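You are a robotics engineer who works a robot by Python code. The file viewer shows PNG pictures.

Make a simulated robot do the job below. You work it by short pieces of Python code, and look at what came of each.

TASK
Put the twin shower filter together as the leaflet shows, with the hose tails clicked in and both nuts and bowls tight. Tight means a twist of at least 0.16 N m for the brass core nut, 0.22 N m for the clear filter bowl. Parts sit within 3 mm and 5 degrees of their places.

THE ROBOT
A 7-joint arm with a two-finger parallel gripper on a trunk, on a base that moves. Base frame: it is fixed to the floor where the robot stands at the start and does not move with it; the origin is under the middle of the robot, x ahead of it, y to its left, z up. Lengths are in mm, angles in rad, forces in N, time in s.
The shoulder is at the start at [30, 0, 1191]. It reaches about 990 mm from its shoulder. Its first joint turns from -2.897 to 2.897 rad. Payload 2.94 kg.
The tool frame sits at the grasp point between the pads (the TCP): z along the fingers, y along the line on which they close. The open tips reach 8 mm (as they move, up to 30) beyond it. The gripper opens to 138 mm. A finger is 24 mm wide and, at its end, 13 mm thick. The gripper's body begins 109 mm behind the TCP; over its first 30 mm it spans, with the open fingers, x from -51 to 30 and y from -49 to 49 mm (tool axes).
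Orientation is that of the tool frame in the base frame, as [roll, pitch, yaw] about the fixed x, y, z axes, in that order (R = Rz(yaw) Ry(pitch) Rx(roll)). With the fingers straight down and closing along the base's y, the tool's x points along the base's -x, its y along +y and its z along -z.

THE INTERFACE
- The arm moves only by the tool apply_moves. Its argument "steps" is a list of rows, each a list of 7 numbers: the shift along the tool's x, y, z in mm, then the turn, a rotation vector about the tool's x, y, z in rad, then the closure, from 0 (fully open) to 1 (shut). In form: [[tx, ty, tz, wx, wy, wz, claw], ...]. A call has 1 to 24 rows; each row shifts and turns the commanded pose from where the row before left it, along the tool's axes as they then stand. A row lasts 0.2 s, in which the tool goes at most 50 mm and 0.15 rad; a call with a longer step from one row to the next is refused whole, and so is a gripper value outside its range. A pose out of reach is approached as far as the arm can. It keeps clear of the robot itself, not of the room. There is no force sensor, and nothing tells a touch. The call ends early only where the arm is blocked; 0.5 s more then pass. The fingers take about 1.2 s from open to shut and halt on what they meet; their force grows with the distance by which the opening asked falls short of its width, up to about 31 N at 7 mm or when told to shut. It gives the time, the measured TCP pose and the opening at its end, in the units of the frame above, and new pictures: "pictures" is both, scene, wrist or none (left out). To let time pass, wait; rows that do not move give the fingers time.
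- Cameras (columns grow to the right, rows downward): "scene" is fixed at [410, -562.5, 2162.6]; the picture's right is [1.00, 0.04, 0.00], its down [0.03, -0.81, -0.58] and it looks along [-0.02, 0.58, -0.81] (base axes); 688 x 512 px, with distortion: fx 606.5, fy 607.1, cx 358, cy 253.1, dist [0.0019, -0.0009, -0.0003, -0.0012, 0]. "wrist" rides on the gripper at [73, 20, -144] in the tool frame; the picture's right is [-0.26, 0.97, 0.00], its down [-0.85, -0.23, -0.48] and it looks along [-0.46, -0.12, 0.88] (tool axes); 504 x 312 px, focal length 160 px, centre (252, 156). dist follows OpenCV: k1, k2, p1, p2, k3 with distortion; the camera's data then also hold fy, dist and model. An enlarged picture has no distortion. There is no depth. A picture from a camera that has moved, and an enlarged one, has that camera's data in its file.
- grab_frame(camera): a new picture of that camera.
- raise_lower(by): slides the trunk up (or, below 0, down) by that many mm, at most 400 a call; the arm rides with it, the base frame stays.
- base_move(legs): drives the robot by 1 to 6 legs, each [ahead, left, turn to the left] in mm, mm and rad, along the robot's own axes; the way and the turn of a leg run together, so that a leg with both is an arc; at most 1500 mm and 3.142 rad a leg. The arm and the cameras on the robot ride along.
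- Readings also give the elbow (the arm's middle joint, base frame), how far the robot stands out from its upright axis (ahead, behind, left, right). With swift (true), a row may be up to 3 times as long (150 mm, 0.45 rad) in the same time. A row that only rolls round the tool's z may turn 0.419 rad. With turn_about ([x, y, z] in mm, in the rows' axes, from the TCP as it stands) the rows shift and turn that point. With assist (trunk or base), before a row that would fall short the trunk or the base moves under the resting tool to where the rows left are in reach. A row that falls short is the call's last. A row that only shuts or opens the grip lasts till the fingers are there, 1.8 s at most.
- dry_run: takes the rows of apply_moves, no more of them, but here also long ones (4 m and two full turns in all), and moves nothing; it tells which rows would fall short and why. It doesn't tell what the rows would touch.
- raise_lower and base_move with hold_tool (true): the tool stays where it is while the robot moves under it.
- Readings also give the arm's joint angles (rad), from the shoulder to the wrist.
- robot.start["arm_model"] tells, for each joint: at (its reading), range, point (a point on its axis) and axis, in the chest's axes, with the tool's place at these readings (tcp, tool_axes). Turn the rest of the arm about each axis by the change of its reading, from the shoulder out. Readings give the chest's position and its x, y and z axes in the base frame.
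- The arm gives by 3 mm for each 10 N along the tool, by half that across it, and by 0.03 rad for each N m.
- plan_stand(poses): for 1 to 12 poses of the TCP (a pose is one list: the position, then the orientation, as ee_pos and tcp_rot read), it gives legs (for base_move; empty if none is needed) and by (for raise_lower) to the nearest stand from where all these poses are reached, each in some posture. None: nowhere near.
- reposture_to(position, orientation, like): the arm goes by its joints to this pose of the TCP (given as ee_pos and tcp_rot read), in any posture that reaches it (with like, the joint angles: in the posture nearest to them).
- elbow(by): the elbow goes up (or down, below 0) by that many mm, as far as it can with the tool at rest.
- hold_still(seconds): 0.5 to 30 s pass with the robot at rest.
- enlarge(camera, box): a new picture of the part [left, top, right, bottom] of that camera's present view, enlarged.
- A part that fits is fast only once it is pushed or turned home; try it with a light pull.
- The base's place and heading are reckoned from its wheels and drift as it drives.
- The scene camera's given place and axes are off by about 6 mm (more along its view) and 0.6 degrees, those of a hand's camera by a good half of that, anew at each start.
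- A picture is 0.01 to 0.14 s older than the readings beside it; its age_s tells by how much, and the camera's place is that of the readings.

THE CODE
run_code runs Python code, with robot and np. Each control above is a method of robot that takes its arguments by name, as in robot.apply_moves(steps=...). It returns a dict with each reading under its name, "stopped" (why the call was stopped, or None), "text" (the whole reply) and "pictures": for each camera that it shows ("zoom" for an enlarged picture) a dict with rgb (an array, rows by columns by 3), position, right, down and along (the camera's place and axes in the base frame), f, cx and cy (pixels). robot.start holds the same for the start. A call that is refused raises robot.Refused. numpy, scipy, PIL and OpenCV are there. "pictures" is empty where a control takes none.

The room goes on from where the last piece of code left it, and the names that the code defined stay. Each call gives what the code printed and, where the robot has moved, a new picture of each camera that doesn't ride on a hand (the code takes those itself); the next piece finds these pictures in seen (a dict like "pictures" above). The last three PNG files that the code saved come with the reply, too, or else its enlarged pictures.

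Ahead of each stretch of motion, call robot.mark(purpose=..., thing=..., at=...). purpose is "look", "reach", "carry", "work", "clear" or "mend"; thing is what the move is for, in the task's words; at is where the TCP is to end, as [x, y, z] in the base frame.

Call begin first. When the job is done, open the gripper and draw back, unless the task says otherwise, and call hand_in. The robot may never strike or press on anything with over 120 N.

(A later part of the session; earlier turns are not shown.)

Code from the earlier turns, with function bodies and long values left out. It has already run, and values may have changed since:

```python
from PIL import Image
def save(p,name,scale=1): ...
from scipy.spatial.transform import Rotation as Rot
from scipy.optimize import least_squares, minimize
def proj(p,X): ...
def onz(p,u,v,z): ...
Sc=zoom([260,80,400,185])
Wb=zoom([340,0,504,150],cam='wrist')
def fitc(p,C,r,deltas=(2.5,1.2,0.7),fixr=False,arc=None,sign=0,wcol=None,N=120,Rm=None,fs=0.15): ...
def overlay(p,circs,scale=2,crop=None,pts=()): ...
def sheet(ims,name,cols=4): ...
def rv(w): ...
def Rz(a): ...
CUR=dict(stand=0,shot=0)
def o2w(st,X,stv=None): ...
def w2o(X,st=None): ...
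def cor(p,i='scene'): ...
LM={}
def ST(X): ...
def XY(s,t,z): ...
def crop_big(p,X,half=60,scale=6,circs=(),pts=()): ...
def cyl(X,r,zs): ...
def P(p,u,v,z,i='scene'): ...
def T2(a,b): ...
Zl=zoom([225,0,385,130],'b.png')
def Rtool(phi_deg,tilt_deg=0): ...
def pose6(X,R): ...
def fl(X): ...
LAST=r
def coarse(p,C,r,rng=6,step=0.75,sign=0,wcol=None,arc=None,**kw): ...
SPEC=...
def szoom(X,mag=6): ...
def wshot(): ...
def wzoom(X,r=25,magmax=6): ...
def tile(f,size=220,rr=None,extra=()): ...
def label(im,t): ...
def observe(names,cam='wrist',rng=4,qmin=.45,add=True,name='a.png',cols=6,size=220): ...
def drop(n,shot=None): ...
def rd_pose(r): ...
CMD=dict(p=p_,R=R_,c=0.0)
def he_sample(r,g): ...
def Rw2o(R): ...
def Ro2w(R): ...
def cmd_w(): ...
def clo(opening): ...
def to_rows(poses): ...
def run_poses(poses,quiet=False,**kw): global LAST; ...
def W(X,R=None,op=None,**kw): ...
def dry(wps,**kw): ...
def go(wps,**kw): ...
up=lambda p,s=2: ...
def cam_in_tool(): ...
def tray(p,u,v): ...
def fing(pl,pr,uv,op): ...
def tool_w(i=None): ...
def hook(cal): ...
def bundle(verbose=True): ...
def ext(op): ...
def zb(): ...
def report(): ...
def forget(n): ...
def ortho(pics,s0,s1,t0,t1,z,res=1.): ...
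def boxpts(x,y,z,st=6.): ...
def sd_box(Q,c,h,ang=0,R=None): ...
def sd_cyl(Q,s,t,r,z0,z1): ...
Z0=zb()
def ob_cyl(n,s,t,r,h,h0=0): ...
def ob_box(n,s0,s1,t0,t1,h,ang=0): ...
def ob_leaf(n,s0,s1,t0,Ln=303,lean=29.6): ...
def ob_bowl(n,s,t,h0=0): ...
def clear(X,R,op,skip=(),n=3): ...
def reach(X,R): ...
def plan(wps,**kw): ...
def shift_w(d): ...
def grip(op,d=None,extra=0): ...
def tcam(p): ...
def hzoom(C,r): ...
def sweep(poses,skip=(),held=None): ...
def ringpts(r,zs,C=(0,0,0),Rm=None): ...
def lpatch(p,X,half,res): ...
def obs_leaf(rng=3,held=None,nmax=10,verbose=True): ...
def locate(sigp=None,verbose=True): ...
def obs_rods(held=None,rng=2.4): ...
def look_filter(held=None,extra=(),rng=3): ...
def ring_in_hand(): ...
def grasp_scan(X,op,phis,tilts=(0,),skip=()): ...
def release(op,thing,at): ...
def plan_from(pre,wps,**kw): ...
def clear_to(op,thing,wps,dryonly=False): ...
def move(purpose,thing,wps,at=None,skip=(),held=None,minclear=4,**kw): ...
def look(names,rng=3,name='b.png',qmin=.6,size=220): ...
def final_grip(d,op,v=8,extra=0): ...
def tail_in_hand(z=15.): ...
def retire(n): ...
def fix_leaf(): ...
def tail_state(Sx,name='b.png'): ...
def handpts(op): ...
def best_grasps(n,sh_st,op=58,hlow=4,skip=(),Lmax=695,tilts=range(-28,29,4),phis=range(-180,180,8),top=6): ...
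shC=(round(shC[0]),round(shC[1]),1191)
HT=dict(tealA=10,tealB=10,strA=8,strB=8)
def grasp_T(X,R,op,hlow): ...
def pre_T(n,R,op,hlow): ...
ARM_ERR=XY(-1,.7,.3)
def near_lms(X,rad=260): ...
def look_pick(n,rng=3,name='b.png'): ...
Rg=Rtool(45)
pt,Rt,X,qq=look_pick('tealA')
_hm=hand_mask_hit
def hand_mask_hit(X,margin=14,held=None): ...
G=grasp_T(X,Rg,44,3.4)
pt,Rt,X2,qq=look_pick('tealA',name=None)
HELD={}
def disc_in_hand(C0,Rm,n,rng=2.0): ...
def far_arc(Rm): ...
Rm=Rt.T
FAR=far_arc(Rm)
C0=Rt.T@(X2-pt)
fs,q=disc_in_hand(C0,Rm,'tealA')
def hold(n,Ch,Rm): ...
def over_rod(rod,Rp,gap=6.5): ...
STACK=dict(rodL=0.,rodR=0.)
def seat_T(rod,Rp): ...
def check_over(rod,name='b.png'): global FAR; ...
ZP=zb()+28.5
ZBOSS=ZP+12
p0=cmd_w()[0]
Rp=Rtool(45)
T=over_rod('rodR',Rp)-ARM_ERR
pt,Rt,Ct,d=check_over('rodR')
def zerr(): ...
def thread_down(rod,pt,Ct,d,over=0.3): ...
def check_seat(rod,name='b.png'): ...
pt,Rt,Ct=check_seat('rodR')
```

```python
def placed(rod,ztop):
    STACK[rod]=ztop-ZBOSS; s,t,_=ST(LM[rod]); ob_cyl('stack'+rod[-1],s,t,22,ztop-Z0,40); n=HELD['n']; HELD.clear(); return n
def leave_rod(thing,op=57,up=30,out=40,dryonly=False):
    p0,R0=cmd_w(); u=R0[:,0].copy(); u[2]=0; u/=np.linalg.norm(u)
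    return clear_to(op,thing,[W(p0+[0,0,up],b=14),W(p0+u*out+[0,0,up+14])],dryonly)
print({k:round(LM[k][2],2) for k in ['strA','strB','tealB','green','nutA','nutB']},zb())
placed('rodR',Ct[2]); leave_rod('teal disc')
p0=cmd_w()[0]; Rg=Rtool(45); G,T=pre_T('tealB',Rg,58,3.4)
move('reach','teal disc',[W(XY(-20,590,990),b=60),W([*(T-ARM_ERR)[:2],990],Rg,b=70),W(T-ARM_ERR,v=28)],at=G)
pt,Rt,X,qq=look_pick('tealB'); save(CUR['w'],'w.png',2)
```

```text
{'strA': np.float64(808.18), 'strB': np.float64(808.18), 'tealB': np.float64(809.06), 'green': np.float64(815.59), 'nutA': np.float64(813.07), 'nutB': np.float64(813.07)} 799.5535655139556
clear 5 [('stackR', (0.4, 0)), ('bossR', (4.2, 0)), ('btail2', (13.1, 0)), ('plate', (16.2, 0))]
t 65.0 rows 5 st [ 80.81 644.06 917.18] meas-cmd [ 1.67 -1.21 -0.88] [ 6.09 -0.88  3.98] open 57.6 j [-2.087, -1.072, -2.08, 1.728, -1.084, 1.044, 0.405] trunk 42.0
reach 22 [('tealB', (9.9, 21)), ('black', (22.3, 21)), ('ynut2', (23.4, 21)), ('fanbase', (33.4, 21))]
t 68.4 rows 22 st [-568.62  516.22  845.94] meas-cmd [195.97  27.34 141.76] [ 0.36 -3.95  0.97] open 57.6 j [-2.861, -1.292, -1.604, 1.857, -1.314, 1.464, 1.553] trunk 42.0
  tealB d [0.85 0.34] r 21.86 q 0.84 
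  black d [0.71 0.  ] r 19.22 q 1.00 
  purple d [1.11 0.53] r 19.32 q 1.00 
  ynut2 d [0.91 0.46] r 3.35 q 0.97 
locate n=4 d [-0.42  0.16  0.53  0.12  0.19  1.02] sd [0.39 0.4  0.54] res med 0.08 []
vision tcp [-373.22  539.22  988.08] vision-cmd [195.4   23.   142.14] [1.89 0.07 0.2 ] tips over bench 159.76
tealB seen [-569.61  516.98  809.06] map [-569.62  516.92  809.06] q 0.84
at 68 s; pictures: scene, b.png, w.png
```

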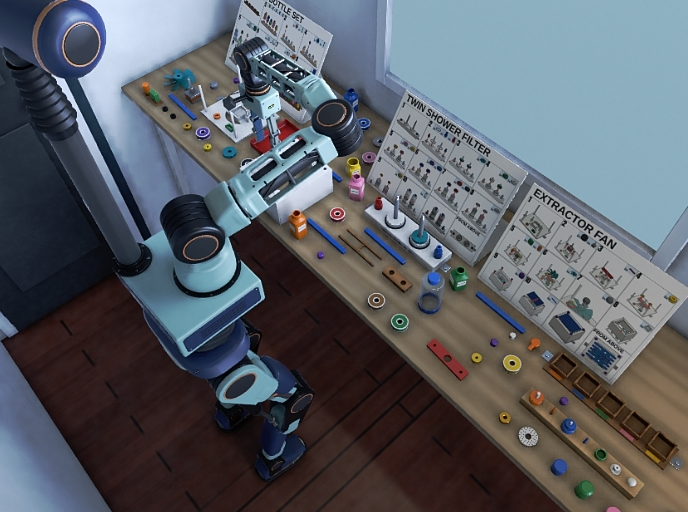

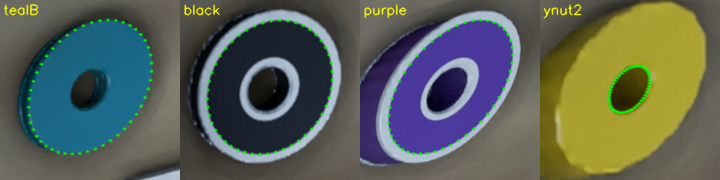

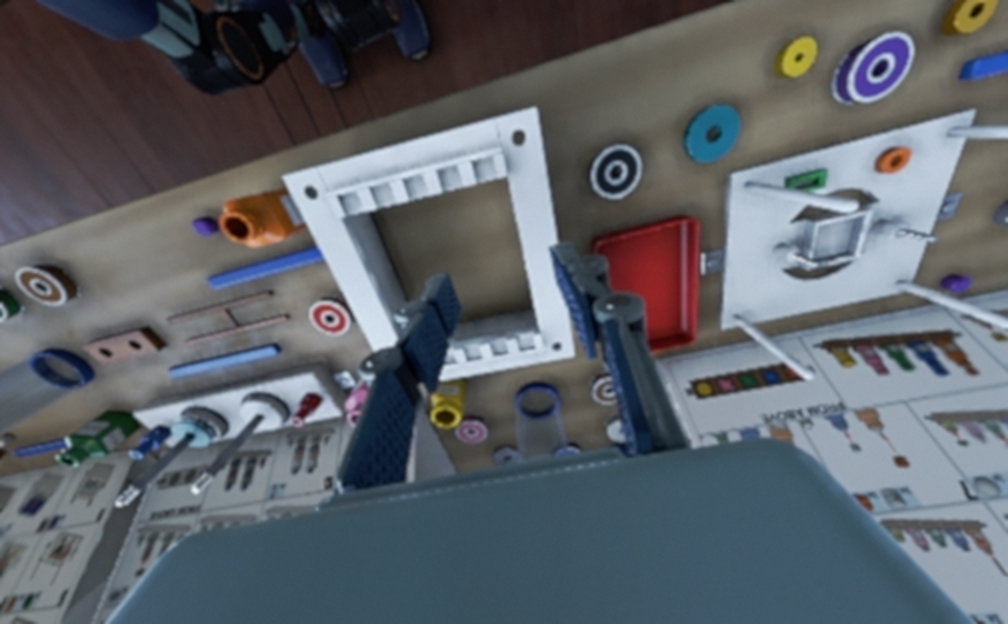

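```python
print(LAST['text'])
AM=robot.start['arm_model']; AT=np.array(AM['at']); APT=np.array(AM['point']); AAX=np.array(AM['axis']); AAX=AAX/np.linalg.norm(AAX,axis=1)[:,None]; ARG=np.array(AM['range'])
def fk(q):
    R=np.eye(3); t=np.zeros(3); pts=[]
    for k in range(7):
        pts.append(R@APT[k]+t); Rk=rv(AAX[k]*(q[k]-AT[k])); t=t+R@(APT[k]-Rk@APT[k]); R=R@Rk
    return R@np.array(AM['tcp'])+t, R@np.array(AM['tool_axes']).T, np.array(pts)
def chest():
    return np.array(LAST['chest position'],float),np.array(LAST['chest axes'],float).T
def fkw(q):
    p,R,pts=fk(q); c,A=chest(); return o2w(CUR['stand'],c+A@p),Ro2w(A@R),o2w(CUR['stand'],c+pts@A.T)
def ik(X,R,q0,wj=1e-3):
    f=lambda q:np.r_[fkw(q)[0]-X,300*Rot.from_matrix(fkw(q)[1]@R.T).as_rotvec(),wj*(q-q0)*100]
    return least_squares(f,np.clip(q0,ARG[:,0]+1e-3,ARG[:,1]-1e-3),bounds=(ARG[:,0],ARG[:,1])).x
qn=np.array(LAST['joint angles']); print(ST(fkw(qn)[0]))
def resync():
    p_,R_=rd_pose(LAST); CMD.update(p=p_,R=R_)
resync()
print(robot.dry_run(steps=to_rows([(w2o(T+[0,0,140]),Rw2o(Rg),CMD['c']),(w2o(T),Rw2o(Rg),CMD['c'])]))['text'])
for z in (990,1100,1200):
    Xg=np.array([*T[:2],z]); qa=ik(Xg,Rg,np.array([-.9,.8,0,1.2,0,1.1,.9])); print(z,qa)
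    print(np.array([np.r_[ST(fkw(qn+(qa-qn)*f)[0]),ST(fkw(qn+(qa-qn)*f)[1][:,2])] for f in np.linspace(0,1,7)]))
```

```text
time_s: 68.4
ee_pos: [109.3, 646.2, 987.7]
tcp_rot: [-3.139, 0.003, -2.338]
opening: 57.6
joint angles: [-2.861, -1.292, -1.604, 1.857, -1.314, 1.464, 1.553]
elbow: [332.2, 378.4, 1289.2]
out of reach, approached as far as the arm can: row 13 (row 13: joint 1 at its end (1 is at the shoulder); short by 40.0 mm and 0.0 rad)
joints allow a turn about the tool's z of: [1.396, -4.538]
trunk travel left (down, up): [-412.0, 42.0]
robot x, y, heading: [25.8, 152.2, 0.798]
stands out: [463.0, 283.0, 336.0, 283.0]
chest position: [28.1, 153.6, 1189.7]
chest axes: [[0.697, 0.717, -0.0002], [-0.717, 0.697, 0.0], [0.0001, 0.0001, 1.0]]
[-371.93  541.11  986.41]
would fall short: row 1, 2 (row 1: joint 1 at its end (1 is at the shoulder); short by 199.0 mm and 0.0 rad; another posture of the arm reaches the last pose; with assist the robot looks for a place from which the rows are in reach)
990 [-0.93  0.8   0.    1.31 -0.    1.02  0.93]
[[-371.93  541.11  986.41    0.      0.     -1.  ]
 [-324.52  613.06 1194.17   -0.18    0.25   -0.95]
 [-316.4   588.01 1359.1    -0.23    0.48   -0.85]
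 [-384.27  531.05 1419.65   -0.19    0.6    -0.78]
 [-487.6   506.21 1351.19   -0.11    0.57   -0.82]
 [-556.63  515.79 1183.99   -0.01    0.37   -0.93]
 [-569.62  516.92  990.     -0.      0.     -1.  ]]
1100 [-0.93  0.69  0.    1.19 -0.    1.26  0.93]
[[-371.93  541.11  986.41    0.      0.     -1.  ]
 [-313.69  616.87 1192.32   -0.16    0.23   -0.96]
 [-291.12  593.5  1362.98   -0.2     0.45   -0.87]
 [-346.18  531.89 1441.88   -0.17    0.57   -0.81]
 [-448.75  497.46 1402.88   -0.09    0.55   -0.83]
 [-533.69  503.26 1267.99   -0.01    0.36   -0.93]
 [-569.62  516.92 1100.     -0.      0.     -1.  ]]
1200 [-0.93  0.66  0.    0.95 -0.    1.53  0.93]
[[-371.93  541.11  986.41    0.      0.     -1.  ]
 [-300.91  625.49 1197.91   -0.14    0.22   -0.97]
 [-265.21  600.99 1380.47   -0.17    0.43   -0.88]
 [-313.52  530.72 1477.26   -0.14    0.56   -0.82]
 [-420.39  486.3  1460.25   -0.07    0.54   -0.84]
 [-519.38  490.03 1348.06    0.      0.36   -0.93]
 [-569.62  516.92 1200.     -0.      0.     -1.  ]]
at 68 s; pictures: scene
```

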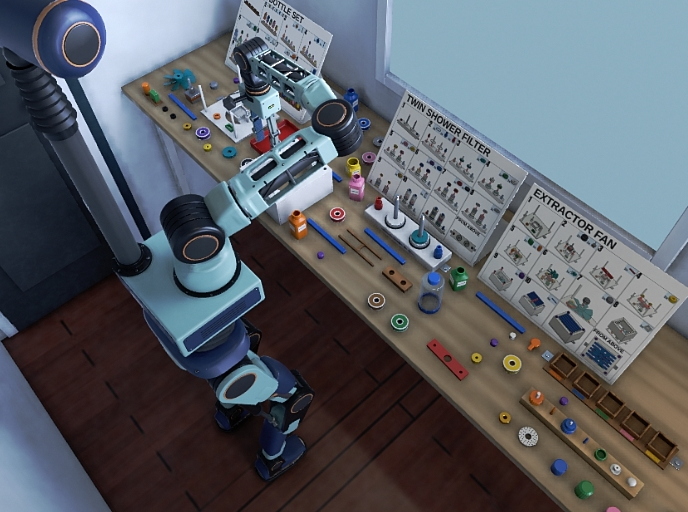

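```python
Xg=np.array([*T[:2],1030.]); qa=ik(Xg,Rg,np.array([-.9,.8,0,1.2,0,1.1,.9])); po=pose6(w2o(Xg),Rw2o(Rg))
robot.mark(purpose='reach',thing='teal disc',at=fl(w2o(G)))
try:
    r=robot.reposture_to(position=po[:3],orientation=po[3:],like=[float(x) for x in qa]); LAST=r; print(r['text']); CMD.update(p=w2o(Xg),R=Rw2o(Rg))
except robot.Refused as e: print('refused',e)
```

```text
refused it found no way there; nothing moved
at 68 s; pictures: scene
```

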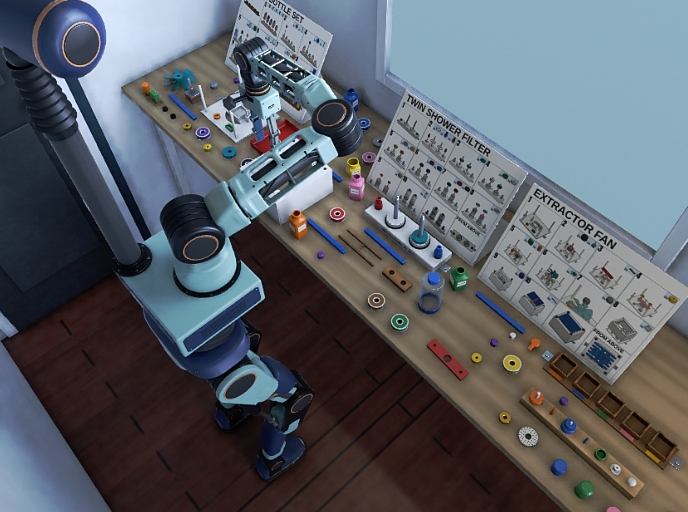

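```python
def segdist(Pp,A,B):
    d=B-A; f=np.clip((Pp-A)@d/max(d@d,1e-9),0,1); return np.linalg.norm(Pp-A-f[:,None]*d,axis=1)
A0=fkw(qn)[0]; res=[]
for az in (30,42,53):
  for rad in (330,380,440,500):
    for z in (1100,1170,1240,1310):
        Xg=XY(shC[0]-rad*np.sin(np.radians(az)),shC[1]+rad*np.cos(np.radians(az)),z)
        for j3 in (0,.6,-.6):
            f=lambda q:np.r_[fkw(q)[0]-Xg,300*Rot.from_matrix(fkw(q)[1]@Rg.T).as_rotvec(),100*(q[2]-j3)]
            s_=least_squares(f,np.array([-np.radians(az)+.8*j3,.3,j3,1.8,0,1.1,.7]),bounds=(ARG[:,0],ARG[:,1]),max_nfev=30); qa=s_.x
            if s_.cost>1 or qa[1]<.03: continue
            Pp=np.array([fkw(qn+(qa-qn)*f_)[0] for f_ in np.linspace(0,1,13)])
            res.append((round(np.linalg.norm(np.diff(Pp,axis=0),axis=1).sum()+np.linalg.norm(Xg-T)),round(segdist(Pp,A0,Xg).max()),round(Pp[:,2].min()),az,rad,z,j3,qa,Xg))
res.sort(key=lambda r:r[0])
for r_ in [r_ for r_ in res if r_[1]<215][:14]: print(r_[:7],r_[7],ST(r_[8]))
```

```text
(808, 156, 986, 42, 380, 1100, -0.6) [-1.3   0.13 -0.6   2.06  0.09  0.97  0.65] [-344.27  442.4  1100.  ]
(815, 178, 986, 53, 380, 1100, -0.6) [-1.49  0.14 -0.6   2.06  0.09  0.97  0.84] [-393.48  388.69 1100.  ]
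(837, 142, 986, 30, 380, 1100, -0.6) [-1.09  0.13 -0.6   2.07  0.09  0.97  0.44] [-280.    489.09 1100.  ]
(847, 190, 986, 42, 440, 1100, -0.6) [-1.24  0.31 -0.6   1.87  0.2   1.03  0.56] [-384.42  486.98 1100.  ]
(852, 212, 986, 53, 440, 1100, -0.6) [-1.44  0.31 -0.6   1.87  0.2   1.03  0.75] [-441.4  424.8 1100. ]
(862, 129, 986, 42, 380, 1170, -0.6) [-1.32  0.04 -0.6   1.94  0.02  1.17  0.71] [-344.27  442.4  1170.  ]
(871, 161, 986, 53, 380, 1170, -0.6) [-1.51  0.04 -0.6   1.94  0.03  1.17  0.9 ] [-393.48  388.69 1170.  ]
(884, 177, 986, 30, 440, 1100, -0.6) [-1.04  0.31 -0.6   1.87  0.2   1.03  0.35] [-310.    541.05 1100.  ]
(887, 107, 986, 30, 380, 1170, -0.6) [-1.11  0.04 -0.6   1.94  0.02  1.17  0.5 ] [-280.    489.09 1170.  ]
(909, 162, 986, 42, 440, 1170, -0.6) [-1.25  0.23 -0.6   1.75  0.14  1.21  0.61] [-384.42  486.98 1170.  ]
(916, 194, 986, 53, 440, 1170, -0.6) [-1.44  0.23 -0.6   1.75  0.14  1.21  0.8 ] [-441.4  424.8 1170. ]
(938, 143, 986, 30, 440, 1170, -0.6) [-1.04  0.23 -0.6   1.75  0.14  1.21  0.4 ] [-310.    541.05 1170.  ]
(984, 212, 986, 30, 380, 1100, 0) [-0.53  0.11 -0.    2.07 -0.    0.96  0.53] [-280.    489.09 1100.  ]
(989, 212, 986, 42, 500, 1170, -0.6) [-1.18  0.41 -0.6   1.52  0.24  1.28  0.55] [-424.57  531.57 1170.  ]
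at 68 s; pictures: none, as the robot has not moved
```

```python
def find(az,rad,z): return [r_ for r_ in res if r_[3:7]==(az,rad,z,-.6)][0]
for key in [(42,440,1100),(42,380,1100),(42,440,1170),(42,380,1170),(30,380,1170)]:
    r_=find(*key); Xg=r_[8]; po=pose6(w2o(Xg),Rw2o(Rg))
    try:
        r=robot.reposture_to(position=po[:3],orientation=po[3:],like=[float(x) for x in r_[7]]); LAST=r; print(key,r['text']); CMD.update(p=w2o(Xg),R=Rw2o(Rg)); break
    except robot.Refused as e: print(key,'refused',e)
print(rd_pose(LAST)[0]-CMD['p'],Rot.from_matrix(rd_pose(LAST)[1]@CMD['R'].T).as_rotvec()*1e3)
```

```text
(42, 440, 1100) time_s: 73.0
ee_pos: [64.4, 616.1, 1100.1]
tcp_rot: [3.139, 0.003, -2.337]
opening: 57.6
joint angles: [-1.21, 0.302, -0.56, 1.871, 0.185, 1.018, 0.565]
elbow: [4.9, 304.8, 1527.5]
trunk travel left (down, up): [-412.0, 42.0]
robot x, y, heading: [25.8, 152.2, 0.798]
stands out: [408.0, 283.0, 347.0, 283.0]
chest position: [26.7, 153.7, 1191.7]
chest axes: [[0.697, 0.7171, 0.0001], [-0.7171, 0.697, 0.0001], [0.0, -0.0001, 1.0]]
[ 0.85 -0.32  0.1 ] [ 3.96 -0.22  1.97]
at 73 s; pictures: scene
```

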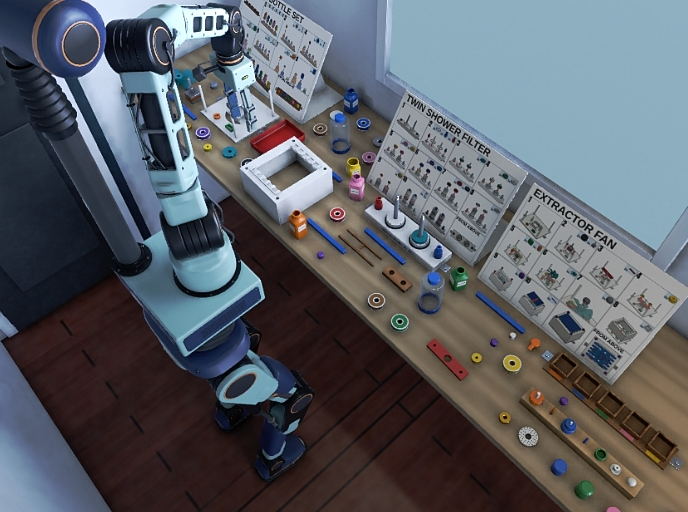

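```python
_run=run_poses
def run_poses(poses,quiet=False,**kw):
    if len(poses)>5:
        st=max(1,int(np.ceil(len(poses)/24))); tx=robot.dry_run(steps=to_rows(poses[::-1][::st][::-1]))['text']
        if not tx.startswith('every row is in reach'): raise Exception(tx)
    k=0
    while k<len(poses):
        r=_run(poses[k:k+24],quiet=quiet or k+24<len(poses),**kw); k+=24
        if 'out of reach' in r['text'] or r['stopped']: print(r['text']); resync(); raise Exception('fell short')
    return r
move('reach','teal disc',[W(T+[0,0,115]-ARM_ERR,Rg,b=70),W(T-ARM_ERR,v=28)],at=G)
pt,Rt,X,qq=look_pick('tealB')
```

```text
reach 12 [('tealB', (9.9, 11)), ('black', (22.3, 11)), ('ynut2', (23.4, 11)), ('fanbase', (33.4, 11))]
t 75.8 rows 12 st [-568.62  516.22  845.94] meas-cmd [-1.1   0.26 -1.84] [ 3.96 -0.22  1.97] open 57.6 j [-1.143, 1.075, -0.346, 1.319, 0.419, 0.815, 0.674] trunk 42.0
  tealB d [ 2.03 -0.24] r 22.23 q 0.86 
  purple d [1.65 0.18] r 19.48 q 1.00 
  ynut2 d [1.69 0.24] r 3.60 q 0.85 
  nutB d [1.27 0.15] r 4.81 q 0.96 
locate n=4 d [-1.28  1.28 -0.45  0.06 -0.12  0.71] sd [0.25 0.25 0.28] res med 0.14 []
vision tcp [-570.28  514.67  845.85] vision-cmd [-1.66 -1.56 -0.09] [2.77 0.52 1.8 ] tips over bench 17.54
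tealB seen [-569.48  516.58  809.06] map [-569.62  516.92  809.06] q 0.86
at 76 s; pictures: scene, b.png
```

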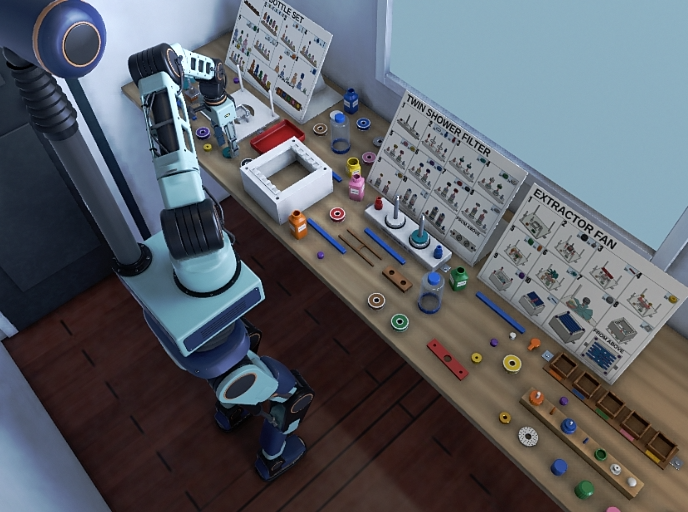

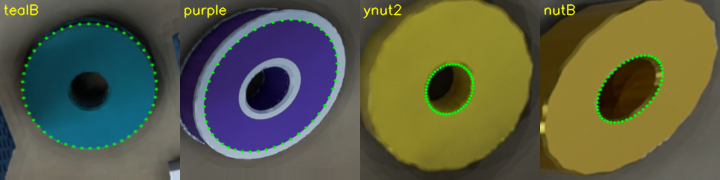

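```python
def take_disc(n,X,Rg,hlow,pt,name='a.png'):
    global FAR
    G=grasp_T(X,Rg,44,hlow); d=G-pt; d[2]-=0.3; print('final',ST(d)); assert np.linalg.norm(d[:2])<6
    r=final_grip(d,35,v=11,extra=1); assert 42.5<r['opening']<45.5
    wshot(); he_sample(LAST,CUR['w'])
    observe([k for k in near_lms(LM[n]) if k!=n and not hand_mask_hit(LM[k],SPEC[k][0]*.6)][:6],rng=3,name=None,qmin=.7); pt,Rt=locate()
    Rm=Rt.T; FAR=far_arc(Rm); C0=Rt.T@(np.array([X[0],X[1],LM[n][2]])-pt); C0[1]=0
    fs,q=disc_in_hand(C0,Rm,n); Image.fromarray(overlay(q,fs,1.3)).save(name)
    good=[f for f in fs if f['q']>.6]; assert good
    Ch=np.average([f['C'] for f in good],0,weights=[f['r'] for f in good]); hold(n,Ch,Rm); print('held',Ch); return Ch
take_disc('tealB',X,Rg,3.4,pt)
p0=cmd_w()[0]; Rp=Rtool(45); T=over_rod('rodL',Rp)-XY(0,0,.5)
move('carry','teal disc',[W([*p0[:2],995],b=70),W(T+XY(-60,-25,24),b=40),W(T+[0,0,20],Rp,b=16),W(T,v=15)],at=seat_T('rodL',Rp),held=(44,HELD['pts']))
pt,Rt,Ct,d=check_over('rodL')
```

```text
final [  0.79   1.92 -13.51]
t 77.6 rows 4 st [-567.82  518.14  832.42] meas-cmd [-0.87  1.16 -1.02] [2.52 1.17 1.97] open 43.3 j [-1.133, 1.101, -0.337, 1.309, 0.422, 0.798, 0.667] trunk 42.0
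  purple d [0.87 0.92] r 19.33 q 1.00 
  ynut2 d [0.15 1.1 ] r 3.64 q 0.88 
  nutB d [0.87 1.08] r 4.79 q 0.97 
locate n=3 d [-0.83 -0.88  0.89 -0.03  0.16  0.29] sd [0.24 0.27 0.39] res med 0.10 []
vision tcp [-568.23  516.85  832.15] vision-cmd [-0.4  -1.29 -0.28] [2.68 2.43 0.51] tips over bench 2.88
  in hand [-0.09 -0.2  23.09] r 21.78 q 0.81
  in hand [-0.41 -0.33 23.09] r 7.04 q 0.80
held [-0.17 -0.23 23.09]
carry 19 [('rodL', (7.8, 18)), ('fanbase', (24.8, 0)), ('black', (27.9, 0)), ('ynut2', (28.7, 0))]
t 81.9 rows 19 st [-12.91 686.81 977.42] meas-cmd [-1.53  0.15  1.18] [ 3.96 -0.22  1.97] open 43.3 j [-0.19, 0.705, -0.463, 1.635, 0.384, 0.89, -0.428] trunk 42.0
[('rodR', np.float64(3.09), 1.0)]
leaf 11 of 12
  btail2 d [0.54 0.22] r 3.97 q 1.00 
  rtail2 d [-0.17  0.53] r 4.04 q 1.00 
locate n=14 d [ 0.47 -0.25 -0.56  0.13  1.58  1.44] sd [0.23 0.24 0.17] res med 0.07 [('lf12', 0.58), ('lf14', 0.73)]
vision tcp [-13.5  685.17 978.86] vision-cmd [-0.59 -1.65  1.44] [3.45 1.9  1.52] tips over bench 149.59
  in hand [ 0.03 -0.07 23.09] r 21.85 q 0.79
  in hand [-0.38 -0.22 23.09] r 7.02 q 0.84
disc top [-13.4  685.42 955.77] bottom to rod tip [ 0.72  1.55 -7.44] tilt [-0.53 -0.77] slip [-0.01  0.09  0.  ]
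at 82 s; pictures: scene, a.png, b.png
```

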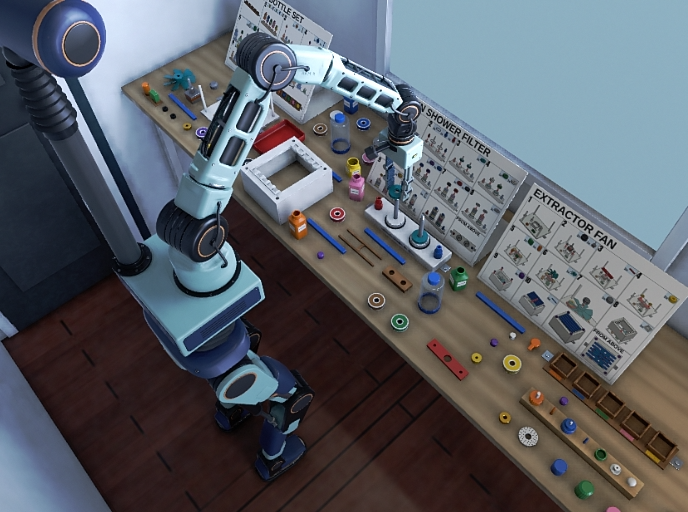

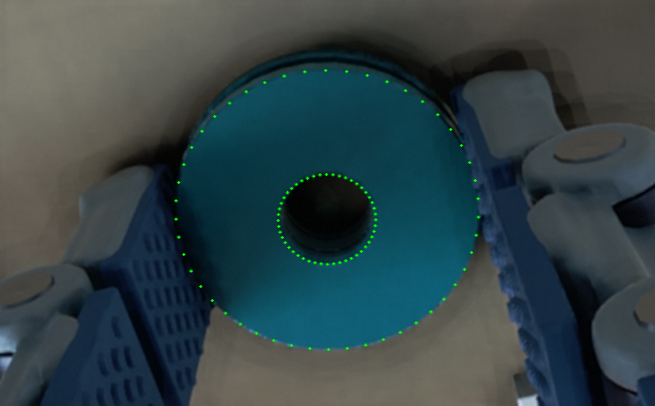

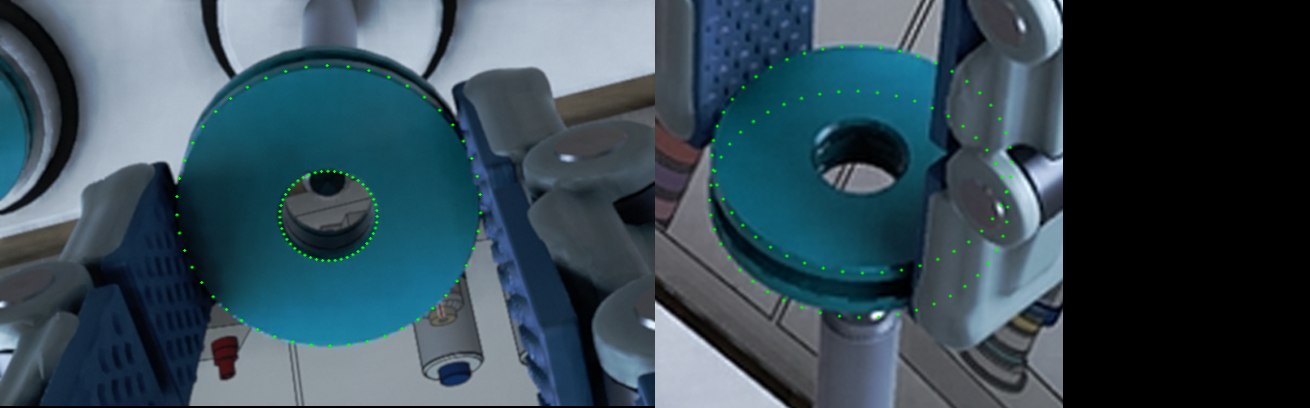

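```python
STACK['rodR']+=ZBOSS-841.1; ZBOSS=841.1; ARM_ERR=XY(-.7,-1.2,.4)
ok=thread_down('rodL',pt,Ct,d); pt,Rt,Ct=check_seat('rodL')
grasp_scan(LM['green']-[0,0,12],58,[15,30,45,60,75],skip=['green'])
```

```text
t 83.1 rows 4 st [-12.19 688.36 943.92] meas-cmd [-0.25  0.71 -0.12] [2.52 1.17 1.97] open 43.3 j [-0.183, 0.77, -0.459, 1.639, 0.433, 0.834, -0.463] trunk 42.0
t 84.5 rows 5 st [-12.19 688.36 873.39] meas-cmd [-0.39  1.13 -1.09] [ 3.96 -0.22  1.97] open 43.3 j [-0.138, 0.899, -0.391, 1.628, 0.48, 0.709, -0.494] trunk 42.0
[('rodL', np.float64(3.41), 0.55), ('rodR', np.float64(3.06), 0.98)]
leaf 6 of 6
  btail2 d [ 1.5  -0.27] r 4.11 q 1.00 
  rtail2 d [ 0.72 -0.2 ] r 4.12 q 0.90 
locate n=9 d [ 0.05  0.78 -0.14  0.78  1.53  0.7 ] sd [0.19 0.17 0.14] res med 0.14 [('lf11', 0.42), ('lf12', 0.62)]
vision tcp [-12.99 687.74 873.77] vision-cmd [-0.8  -0.62  0.38] [3.67 3.18 1.87] tips over bench 44.50
  in hand [ 0.17 -0.1  23.09] r 22.01 q 0.49
  in hand [-0.11 -0.21 23.09] r 7.30 q 0.47
disc top [-12.83 688.   850.68] expected z 851.10 off axis [-0.16  1.01]
15 0 reach 447 [('brownA', 22.0), ('bowlA', 33.0), ('holder', 45.8)]
30 0 reach 447 [('brownA', 19.8), ('bowlA', 35.0), ('redplate', 44.6)]
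45 0 reach 447 [('brownA', 21.1), ('bowlA', 35.5), ('redplate', 46.2)]
60 0 reach 447 [('brownA', 19.8), ('bowlA', 33.1), ('redplate', 44.6)]
75 0 reach 447 [('brownA', 22.0), ('bowlA', 34.7), ('redplate', 45.9)]
at 85 s; pictures: scene, b.png
```

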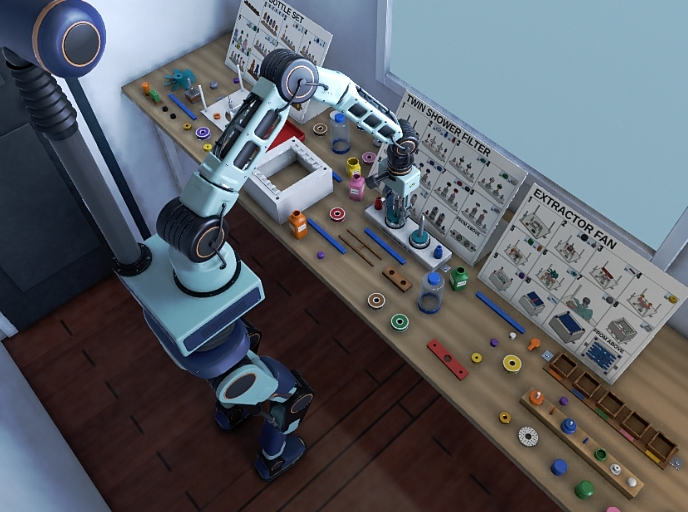

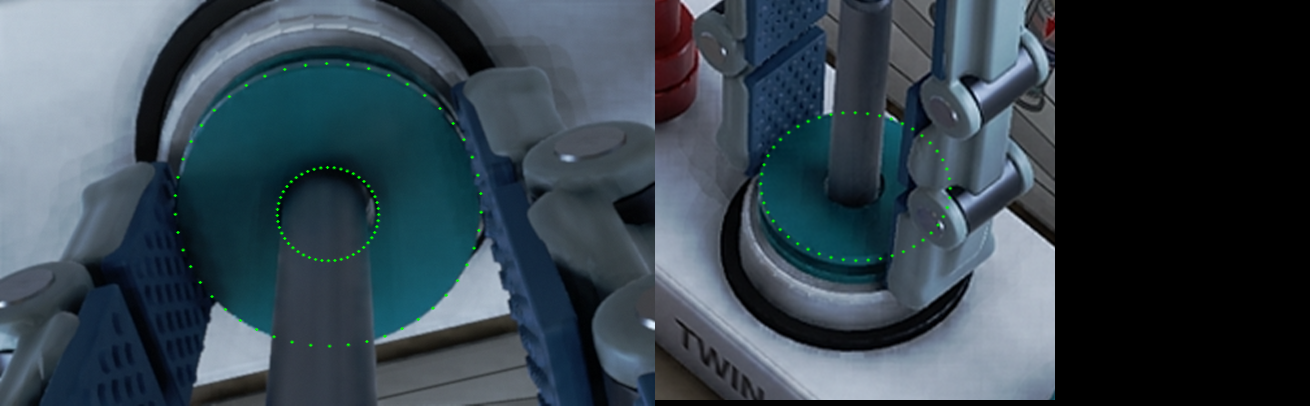

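```python
placed('rodL',850.9); STACK['rodR']=STACK['rodL']; leave_rod('teal disc'); ARM_ERR=XY(-.6,-.5,.4)
p0=cmd_w()[0]; Rg=Rtool(45); G,T=pre_T('green',Rg,58,4.5)
move('reach','green filter disc',[W(XY(10,560,930),b=50),W(T+XY(-20,0,68)-ARM_ERR,Rg,b=45),W(T-ARM_ERR,v=22)],at=G,minclear=6)
pt,Rt,X,qq=look_pick('green')
```

```text
clear 5 [('stackL', (0.5, 0)), ('bossL', (4.4, 0)), ('rtail2', (13.1, 0)), ('rodL', (16.3, 0))]
t 86.2 rows 5 st [-12.19 648.36 917.39] meas-cmd [-0.73  0.19 -0.69] [ 5.4  -1.6   1.98] open 56.8 j [-0.168, 0.733, -0.417, 1.803, 0.442, 0.695, -0.504] trunk 42.0
reach 12 [('green', (9.8, 11)), ('brownA', (24.1, 11)), ('rodL', (35.7, 0)), ('bowlA', (39.6, 6))]
t 89.0 rows 12 st [217.35 474.3  851.84] meas-cmd [-0.17 -1.13 -2.04] [3.91 2.61 1.97] open 56.8 j [0.497, 0.782, -0.328, 1.986, 0.546, 0.461, -1.237] trunk 42.0
  green d [ 0.44 -0.25] r 19.39 q 1.00 
  brownA d [ 0.34 -0.2 ] r 19.41 q 1.00 
  ynut d [-0.01 -0.67] r 3.14 q 0.91 
locate n=3 d [-0.19  0.43  0.1  -0.22 -0.6   0.57] sd [0.22 0.27 0.28] res med 0.09 []
vision tcp [217.86 472.59 852.27] vision-cmd [ 0.51 -1.72  0.43] [1.59 3.26 2.03] tips over bench 23.88
green seen [216.83 473.83 815.59] map [216.75 473.8  815.59] q 1.00
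at 89 s; pictures: scene, b.png
```

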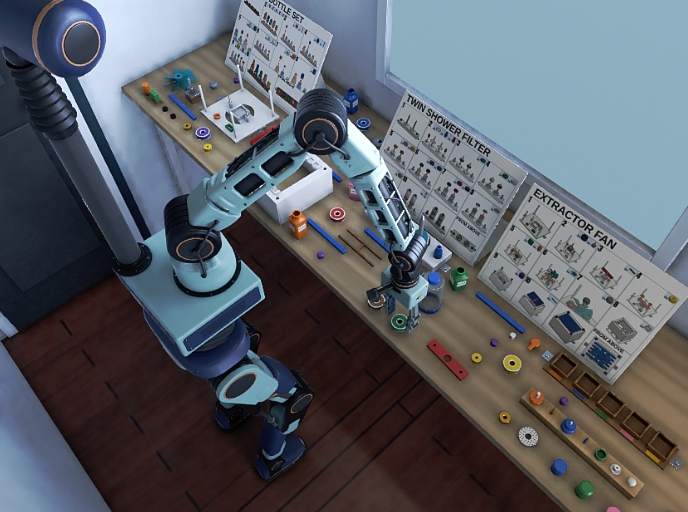

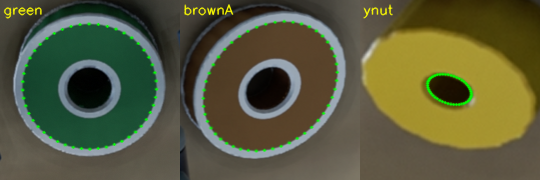

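```python
take_disc('green',X,Rg,4.5,pt)
p0=cmd_w()[0]; Rp=Rtool(45); T=over_rod('rodR',Rp)-XY(-.3,-1,1)
move('carry','green filter disc',[W(p0+[0,0,70],b=45),W(T+XY(25,-90,24),b=50),W(T+[0,0,20],Rp,b=16),W(T,v=15)],at=seat_T('rodR',Rp),held=(44,HELD['pts']))
pt,Rt,Ct,d=check_over('rodR')
```

```text
final [ -1.03   1.25 -18.83]
t 91.0 rows 5 st [216.32 475.55 833.01] meas-cmd [1.31 0.18 1.09] [2.52 1.17 1.97] open 43.8 j [0.515, 0.824, -0.302, 1.972, 0.56, 0.429, -1.244] trunk 42.0
  brownA d [ 0.51 -1.12] r 19.37 q 1.00 
  ynut d [-0.25 -1.54] r 3.15 q 0.98 
locate n=2 d [ 0.42  0.9   0.4   0.15 -0.31  0.52] sd [0.25 0.31 0.29] res med 0.03 []
vision tcp [217.19 474.49 834.88] vision-cmd [ 0.87 -1.06  1.88] [1.62 2.2  1.58] tips over bench 5.64
  in hand [ 0.65 -0.11 19.29] r 19.42 q 1.00
held [ 0.65 -0.11 19.29]
carry 11 [('rodR', (7.0, 10)), ('bowlA', (9.7, 4)), ('brownA', (28.1, 0)), ('redplate', (53.9, 0))]
t 93.7 rows 11 st [ 81.62 688.07 979.08] meas-cmd [-0.92  1.86  1.12] [ 3.96 -0.22 -0.03] open 43.8 j [0.0, 0.763, -0.461, 1.529, 0.394, 0.942, -0.588] trunk 42.0
[('rodL', np.float64(3.0), 0.93)]
leaf 14 of 14
  btail2 d [0.14 0.17] r 3.96 q 1.00 
  rtail2 d [-0.68  0.36] r 4.01 q 0.91 
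locate n=17 d [ 0.32  0.2  -0.88 -0.6   0.31  0.35] sd [0.2  0.16 0.19] res med 0.07 [('lf26', 0.41)]
vision tcp [ 81.97 687.9  979.75] vision-cmd [ 0.35 -0.17  0.67] [2.59 3.34 0.33] tips over bench 150.50
  in hand [ 0.64 -0.13 19.29] r 19.42 q 1.00
disc top [ 82.03 687.31 960.46] bottom to rod tip [-0.58 -0.91 -6.17] tilt [ 1.14 -0.97] slip [-0.01 -0.01 -0.  ]
at 94 s; pictures: scene, a.png, b.png
```

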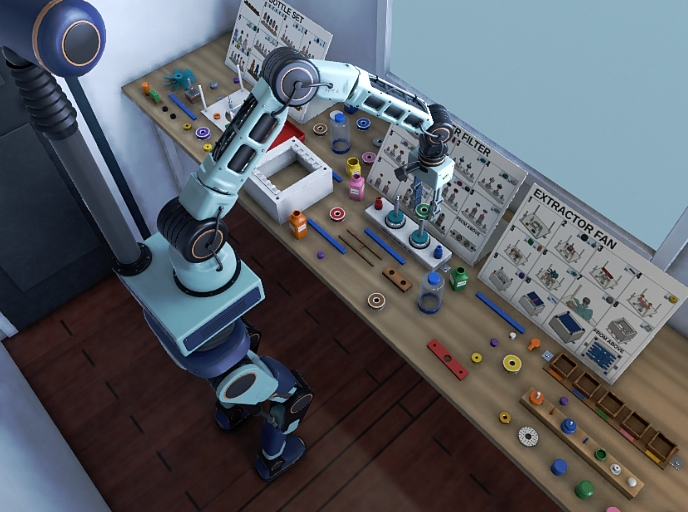

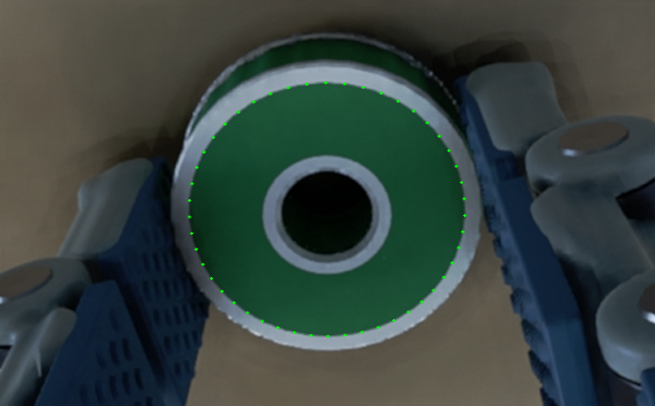

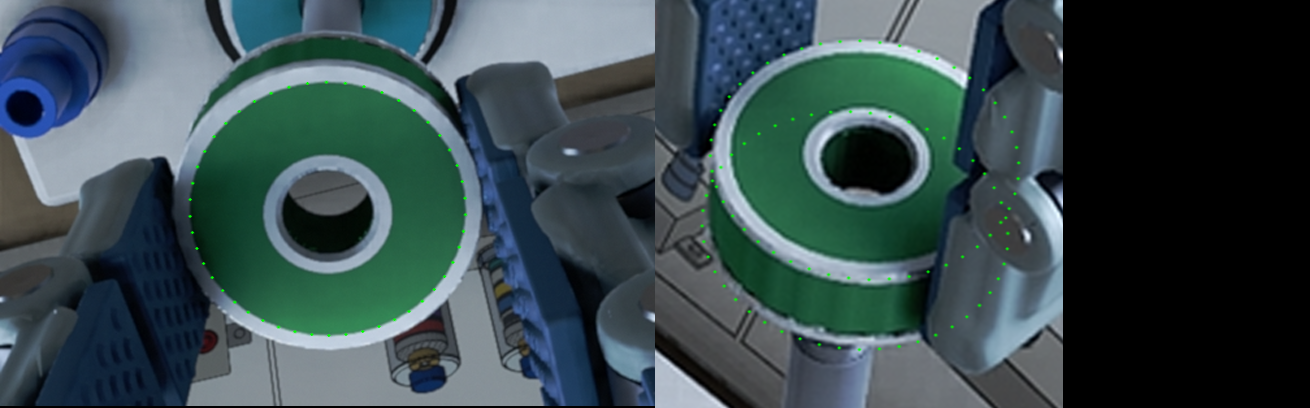

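```python
ok=thread_down('rodR',pt,Ct,d); pt,Rt,Ct=check_seat('rodR')
bundle()
sh=XY(*shC)
for n,phis,tls in [('white',range(40,69,4),(22,24,26))]:
    for tl in tls:
        for phi in phis:
            R=Rtool(phi,tl); Tg=grasp_T(LM[n],R,44,4); print(phi,tl,'L %.0f'%reach(Tg,R),clear(Tg,R,56,[n],4))
```

```text
t 94.7 rows 4 st [ 81.04 687.17 946.08] meas-cmd [0.28 1.01 1.12] [ 1.85 -0.96  0.97] open 43.8 j [0.012, 0.808, -0.436, 1.546, 0.412, 0.878, -0.6] trunk 42.0
t 96.0 rows 5 st [ 81.04 687.17 885.39] meas-cmd [-0.86 -0.83 -0.09] [ 3.26 -0.94 -0.03] open 43.8 j [0.047, 0.913, -0.386, 1.543, 0.445, 0.771, -0.623] trunk 42.0
[('rodL', np.float64(2.96), 0.9), ('rodR', np.float64(2.97), 0.98)]
leaf 7 of 8
  btail2 d [-0.38 -0.24] r 4.07 q 1.00 
  rtail2 d [-0.02 -0.14] r 3.94 q 0.97 
locate n=11 d [ 0.36 -0.19  0.36  0.48  0.08  0.67] sd [0.13 0.11 0.12] res med 0.07 []
vision tcp [ 81.03 686.48 886.49] vision-cmd [-0.01 -0.69  1.1 ] [1.1  2.64 1.01] tips over bench 57.25
  in hand [ 0.64 -0.14 19.29] r 19.43 q 0.88
disc top [ 81.1  685.85 867.2 ] expected z 866.90 off axis [-0.33 -0.57]
cost 99.5 n 310 wrist [2.11 0.99 2.47] [-3.58 -6.49  2.47] stand [  0.94   0.38 -17.  ] shot d [ 0.33 -0.1   0.38  0.31 -0.26  0.3 ]
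 worst [('bsock', 'scene', 0.79), ('rodR', 1, 0.68), ('bsock', 1, 0.55), ('rodL', 1, 0.45), ('nutA', 1, 0.36)]
40 22 L 716 [('leafB', 5.4), ('facemist', 28.0), ('blue', 28.8), ('bowlB', 35.1)]
44 22 L 711 [('leafB', 7.2), ('blue', 28.2), ('facemist', 29.8), ('bowlB', 30.1)]
48 22 L 708 [('leafB', 8.7), ('bowlB', 25.8), ('facemist', 27.6), ('blue', 28.0)]
52 22 L 704 [('leafB', 10.9), ('bowlB', 22.1), ('facemist', 25.3), ('blue', 28.1)]
56 22 L 702 [('leafB', 13.7), ('bowlB', 19.4), ('facemist', 23.1), ('blue', 28.7)]
60 22 L 700 [('leafB', 16.8), ('bowlB', 17.6), ('facemist', 21.0), ('blue', 29.7)]
64 22 L 698 [('bowlB', 16.9), ('facemist', 18.8), ('leafB', 20.1), ('blue', 30.5)]
68 22 L 697 [('facemist', 16.7), ('bowlB', 17.2), ('leafB', 22.3), ('facemistN', 28.7)]
40 24 L 709 [('leafB', 5.6), ('facemist', 28.2), ('blue', 28.9), ('bowlB', 34.8)]
44 24 L 704 [('leafB', 7.4), ('blue', 28.3), ('bowlB', 29.3), ('facemist', 30.0)]
48 24 L 700 [('leafB', 10.1), ('bowlB', 24.2), ('facemist', 27.8), ('blue', 28.1)]
52 24 L 696 [('leafB', 13.3), ('bowlB', 19.8), ('facemist', 25.6), ('blue', 28.2)]
56 24 L 693 [('bowlB', 16.4), ('leafB', 16.7), ('facemist', 23.4), ('blue', 28.8)]
60 24 L 691 [('bowlB', 14.0), ('leafB', 19.0), ('facemist', 21.2), ('blue', 29.7)]
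64 24 L 689 [('bowlB', 12.8), ('facemist', 19.1), ('leafB', 20.9), ('blue', 30.5)]
68 24 L 688 [('bowlB', 12.8), ('facemist', 17.0), ('leafB', 22.4), ('facemistN', 29.0)]
40 26 L 702 [('leafB', 5.8), ('facemist', 28.5), ('blue', 29.1), ('bowlB', 34.7)]
44 26 L 697 [('leafB', 9.1), ('blue', 28.4), ('bowlB', 28.8), ('facemist', 30.3)]
48 26 L 692 [('leafB', 12.4), ('bowlB', 23.1), ('facemist', 28.1), ('blue', 28.2)]
52 26 L 688 [('leafB', 14.9), ('bowlB', 17.9), ('facemist', 25.8), ('blue', 28.3)]
56 26 L 685 [('bowlB', 13.7), ('leafB', 17.0), ('facemist', 23.6), ('blue', 28.8)]
60 26 L 682 [('bowlB', 10.6), ('leafB', 19.0), ('facemist', 21.5), ('blue', 29.7)]
64 26 L 680 [('bowlB', 8.9), ('facemist', 19.3), ('leafB', 21.0), ('blue', 30.5)]
68 26 L 679 [('bowlB', 8.4), ('facemist', 17.3), ('leafB', 22.4), ('facemistN', 29.3)]
at 96 s; pictures: scene, b.png
```

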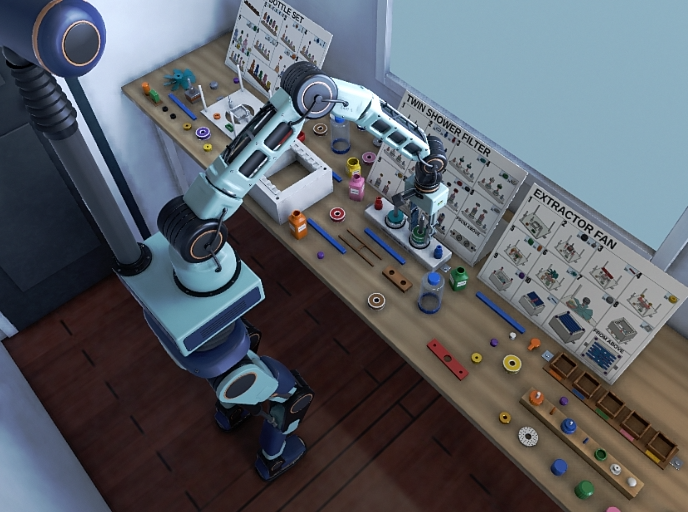

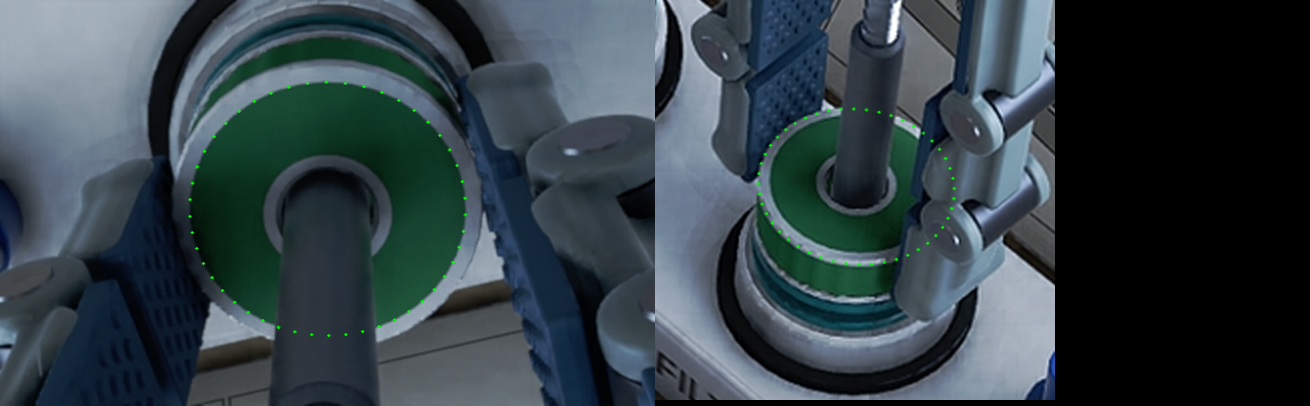

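```python
placed('rodR',Ct[2]-.2)
print('leafB corner',P(Zl,657,977,zb()),[P(Zl,907,275,z) for z in (1050,1060,1070)])
p=szoom(XY(-353,786,865),6); Xb=onz(cor(Sc),781/2,351/2,zb()+129); f1=fitc(p,Xb,13.5,deltas=(2,1,.6)); print('knob',ST(f1['C']),f1['r'],f1['q'])
f2=fitc(p,[*Xb[:2],zb()+11],29,deltas=(2,1,.6),wcol=[1,0,-1]); print('ring',ST(f2['C']),f2['r'],f2['q'])
Image.fromarray(overlay(p,[f1,f2]+cyl(Xb,30,[zb(),zb()+115]),1.6)).save('a.png')
print('facemist',T2((Sc,890,101),(Wb,941,459)),'cream',T2((Sc,911,792),(Wb,475,566)))
Rg=Rtool(55,24); G=grasp_T(LM['white'],Rg,44,4); print(ST(G))
for nm,dirn in [('vertical',np.array([0,0,1.])),('axis',-Rg[:,2]),('half',(np.array([0,0,1.])-Rg[:,2])/2)]:
    print(nm,[ (h,clear(G+dirn*h,Rg,56,['white'],1)[0],int(reach(G+dirn*h,Rg))) for h in (0,10,20,40,70,100,140,180)])
```

```text
leafB corner [-516.2   762.63  799.51] [array([-527.71,  923.6 , 1050.  ]), array([-516.81,  914.36, 1060.  ]), array([-505.9 ,  905.11, 1070.  ])]
knob [-352.53  787.55  928.51] 13.751546824599844 0.38333333333333336
ring [-353.47  788.    810.51] 29.80327880133252 0.65
facemist (array([-456.43,  928.2 ,  881.12]), array([0., 0.])) cream (array([-244.81,  741.02,  850.11]), array([0.1, 0.1]))
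[-457.15  858.14  835.51]
vertical [(0, ('leafB', 15.8), 693), (10, ('leafB', 14.4), 692), (20, ('leafB', 12.3), 691), (40, ('leafB', 9.3), 688), (70, ('leafB', 6.2), 686), (100, ('leafB', 8.7), 685), (140, ('leafB', 6.9), 686), (180, ('leafB', 13.5), 689)]
axis [(0, ('leafB', 15.8), 693), (10, ('leafB', 13.9), 688), (20, ('leafB', 11.9), 683), (40, ('leafB', 9.0), 673), (70, ('leafB', 11.6), 660), (100, ('leafB', 17.6), 647), (140, ('leafB', 31.2), 632), (180, ('bowlB', 54.6), 620)]
half [(0, ('leafB', 15.8), 693), (10, ('leafB', 14.1), 690), (20, ('leafB', 11.8), 687), (40, ('leafB', 9.1), 681), (70, ('leafB', 10.7), 673), (100, ('leafB', 9.2), 666), (140, ('leafB', 18.5), 659), (180, ('leafB', 32.0), 654)]
at 96 s; pictures: a.png
```

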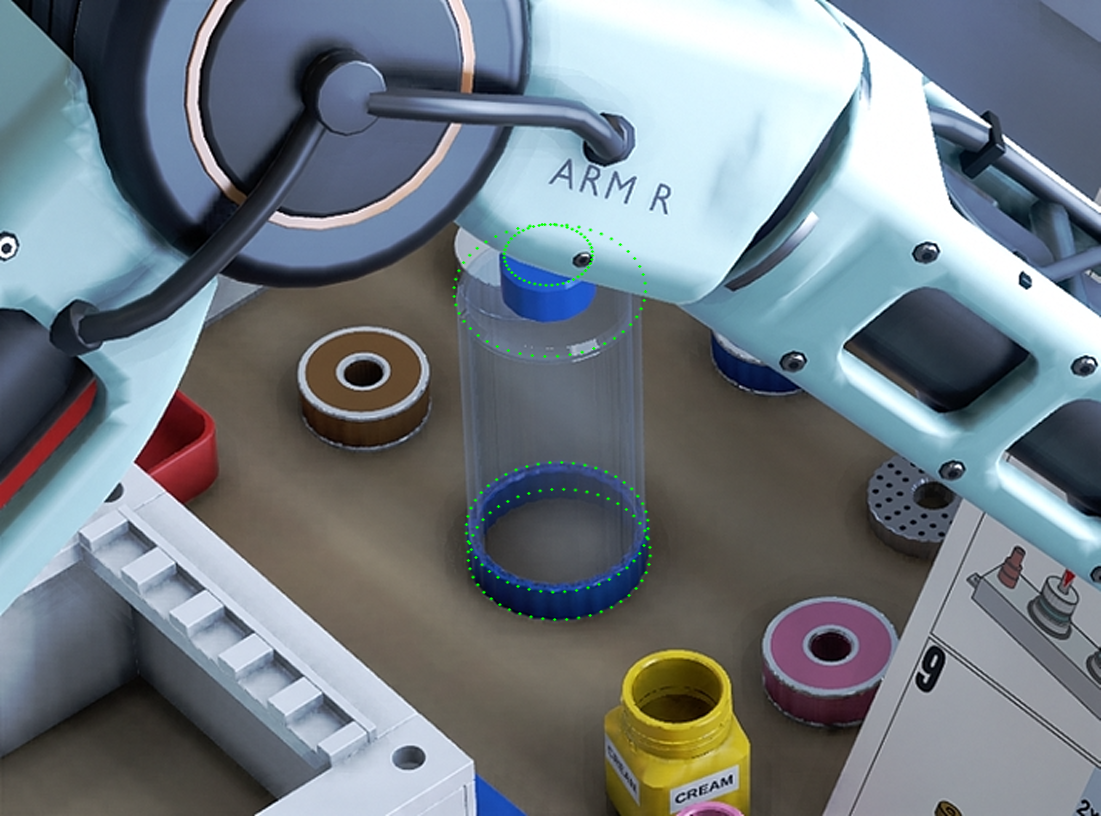

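```python
ob_bowl('bowlB',-353,787.6); ob_leaf('leafB',-940,-516,762); ob_cyl('facemist',-456.4,928,23,72); ob_cyl('facemistN',-456.4,928,11,83)
def corridor(n,Rg,G,hs,op=56,lam=.25):
    out=[]
    for h in hs:
        best=None; c0=out[-1][1] if out else np.zeros(2)
        for ds in np.arange(-12,13,3):
            for dt in np.arange(-15,13,3):
                o_=c0+[ds,dt]; X=G+XY(o_[0],o_[1],h); c=clear(X,Rg,op,[n] if h>30 else [],1)[0]; sc=min(c[1],30)-lam*np.hypot(ds,dt)-max(0,reach(X,Rg)-696)
                if best is None or sc>best[0]: best=(sc,o_,c)
        out.append((h,best[1],best[2]))
    return out
Rg=Rtool(57,23.5); G=grasp_T(LM['white'],Rg,44,4); print(reach(G,Rg),clear(G,Rg,56,['white']),clear(G+[0,0,19],Rg,56,['white']))
for c in corridor('white',Rg,G,(35,60,90,130,170)): print(c)
```

```text
694.6070853133081 [('bowlB', 16.1), ('leafB', 17.7), ('facemist', 24.2)] [('leafB', 13.7), ('facemist', 24.2), ('bowlB', 31.0)]
(35, array([12.,  6.]), ('leafB', 24.3))
(60, array([24.,  0.]), ('bowlB', 30.8))
(90, array([24.,  0.]), ('leafB', 33.5))
(130, array([24.,  0.]), ('leafB', 30.9))
(170, array([24.,  0.]), ('leafB', 36.5))
at 96 s; pictures: none, as the robot has not moved
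```

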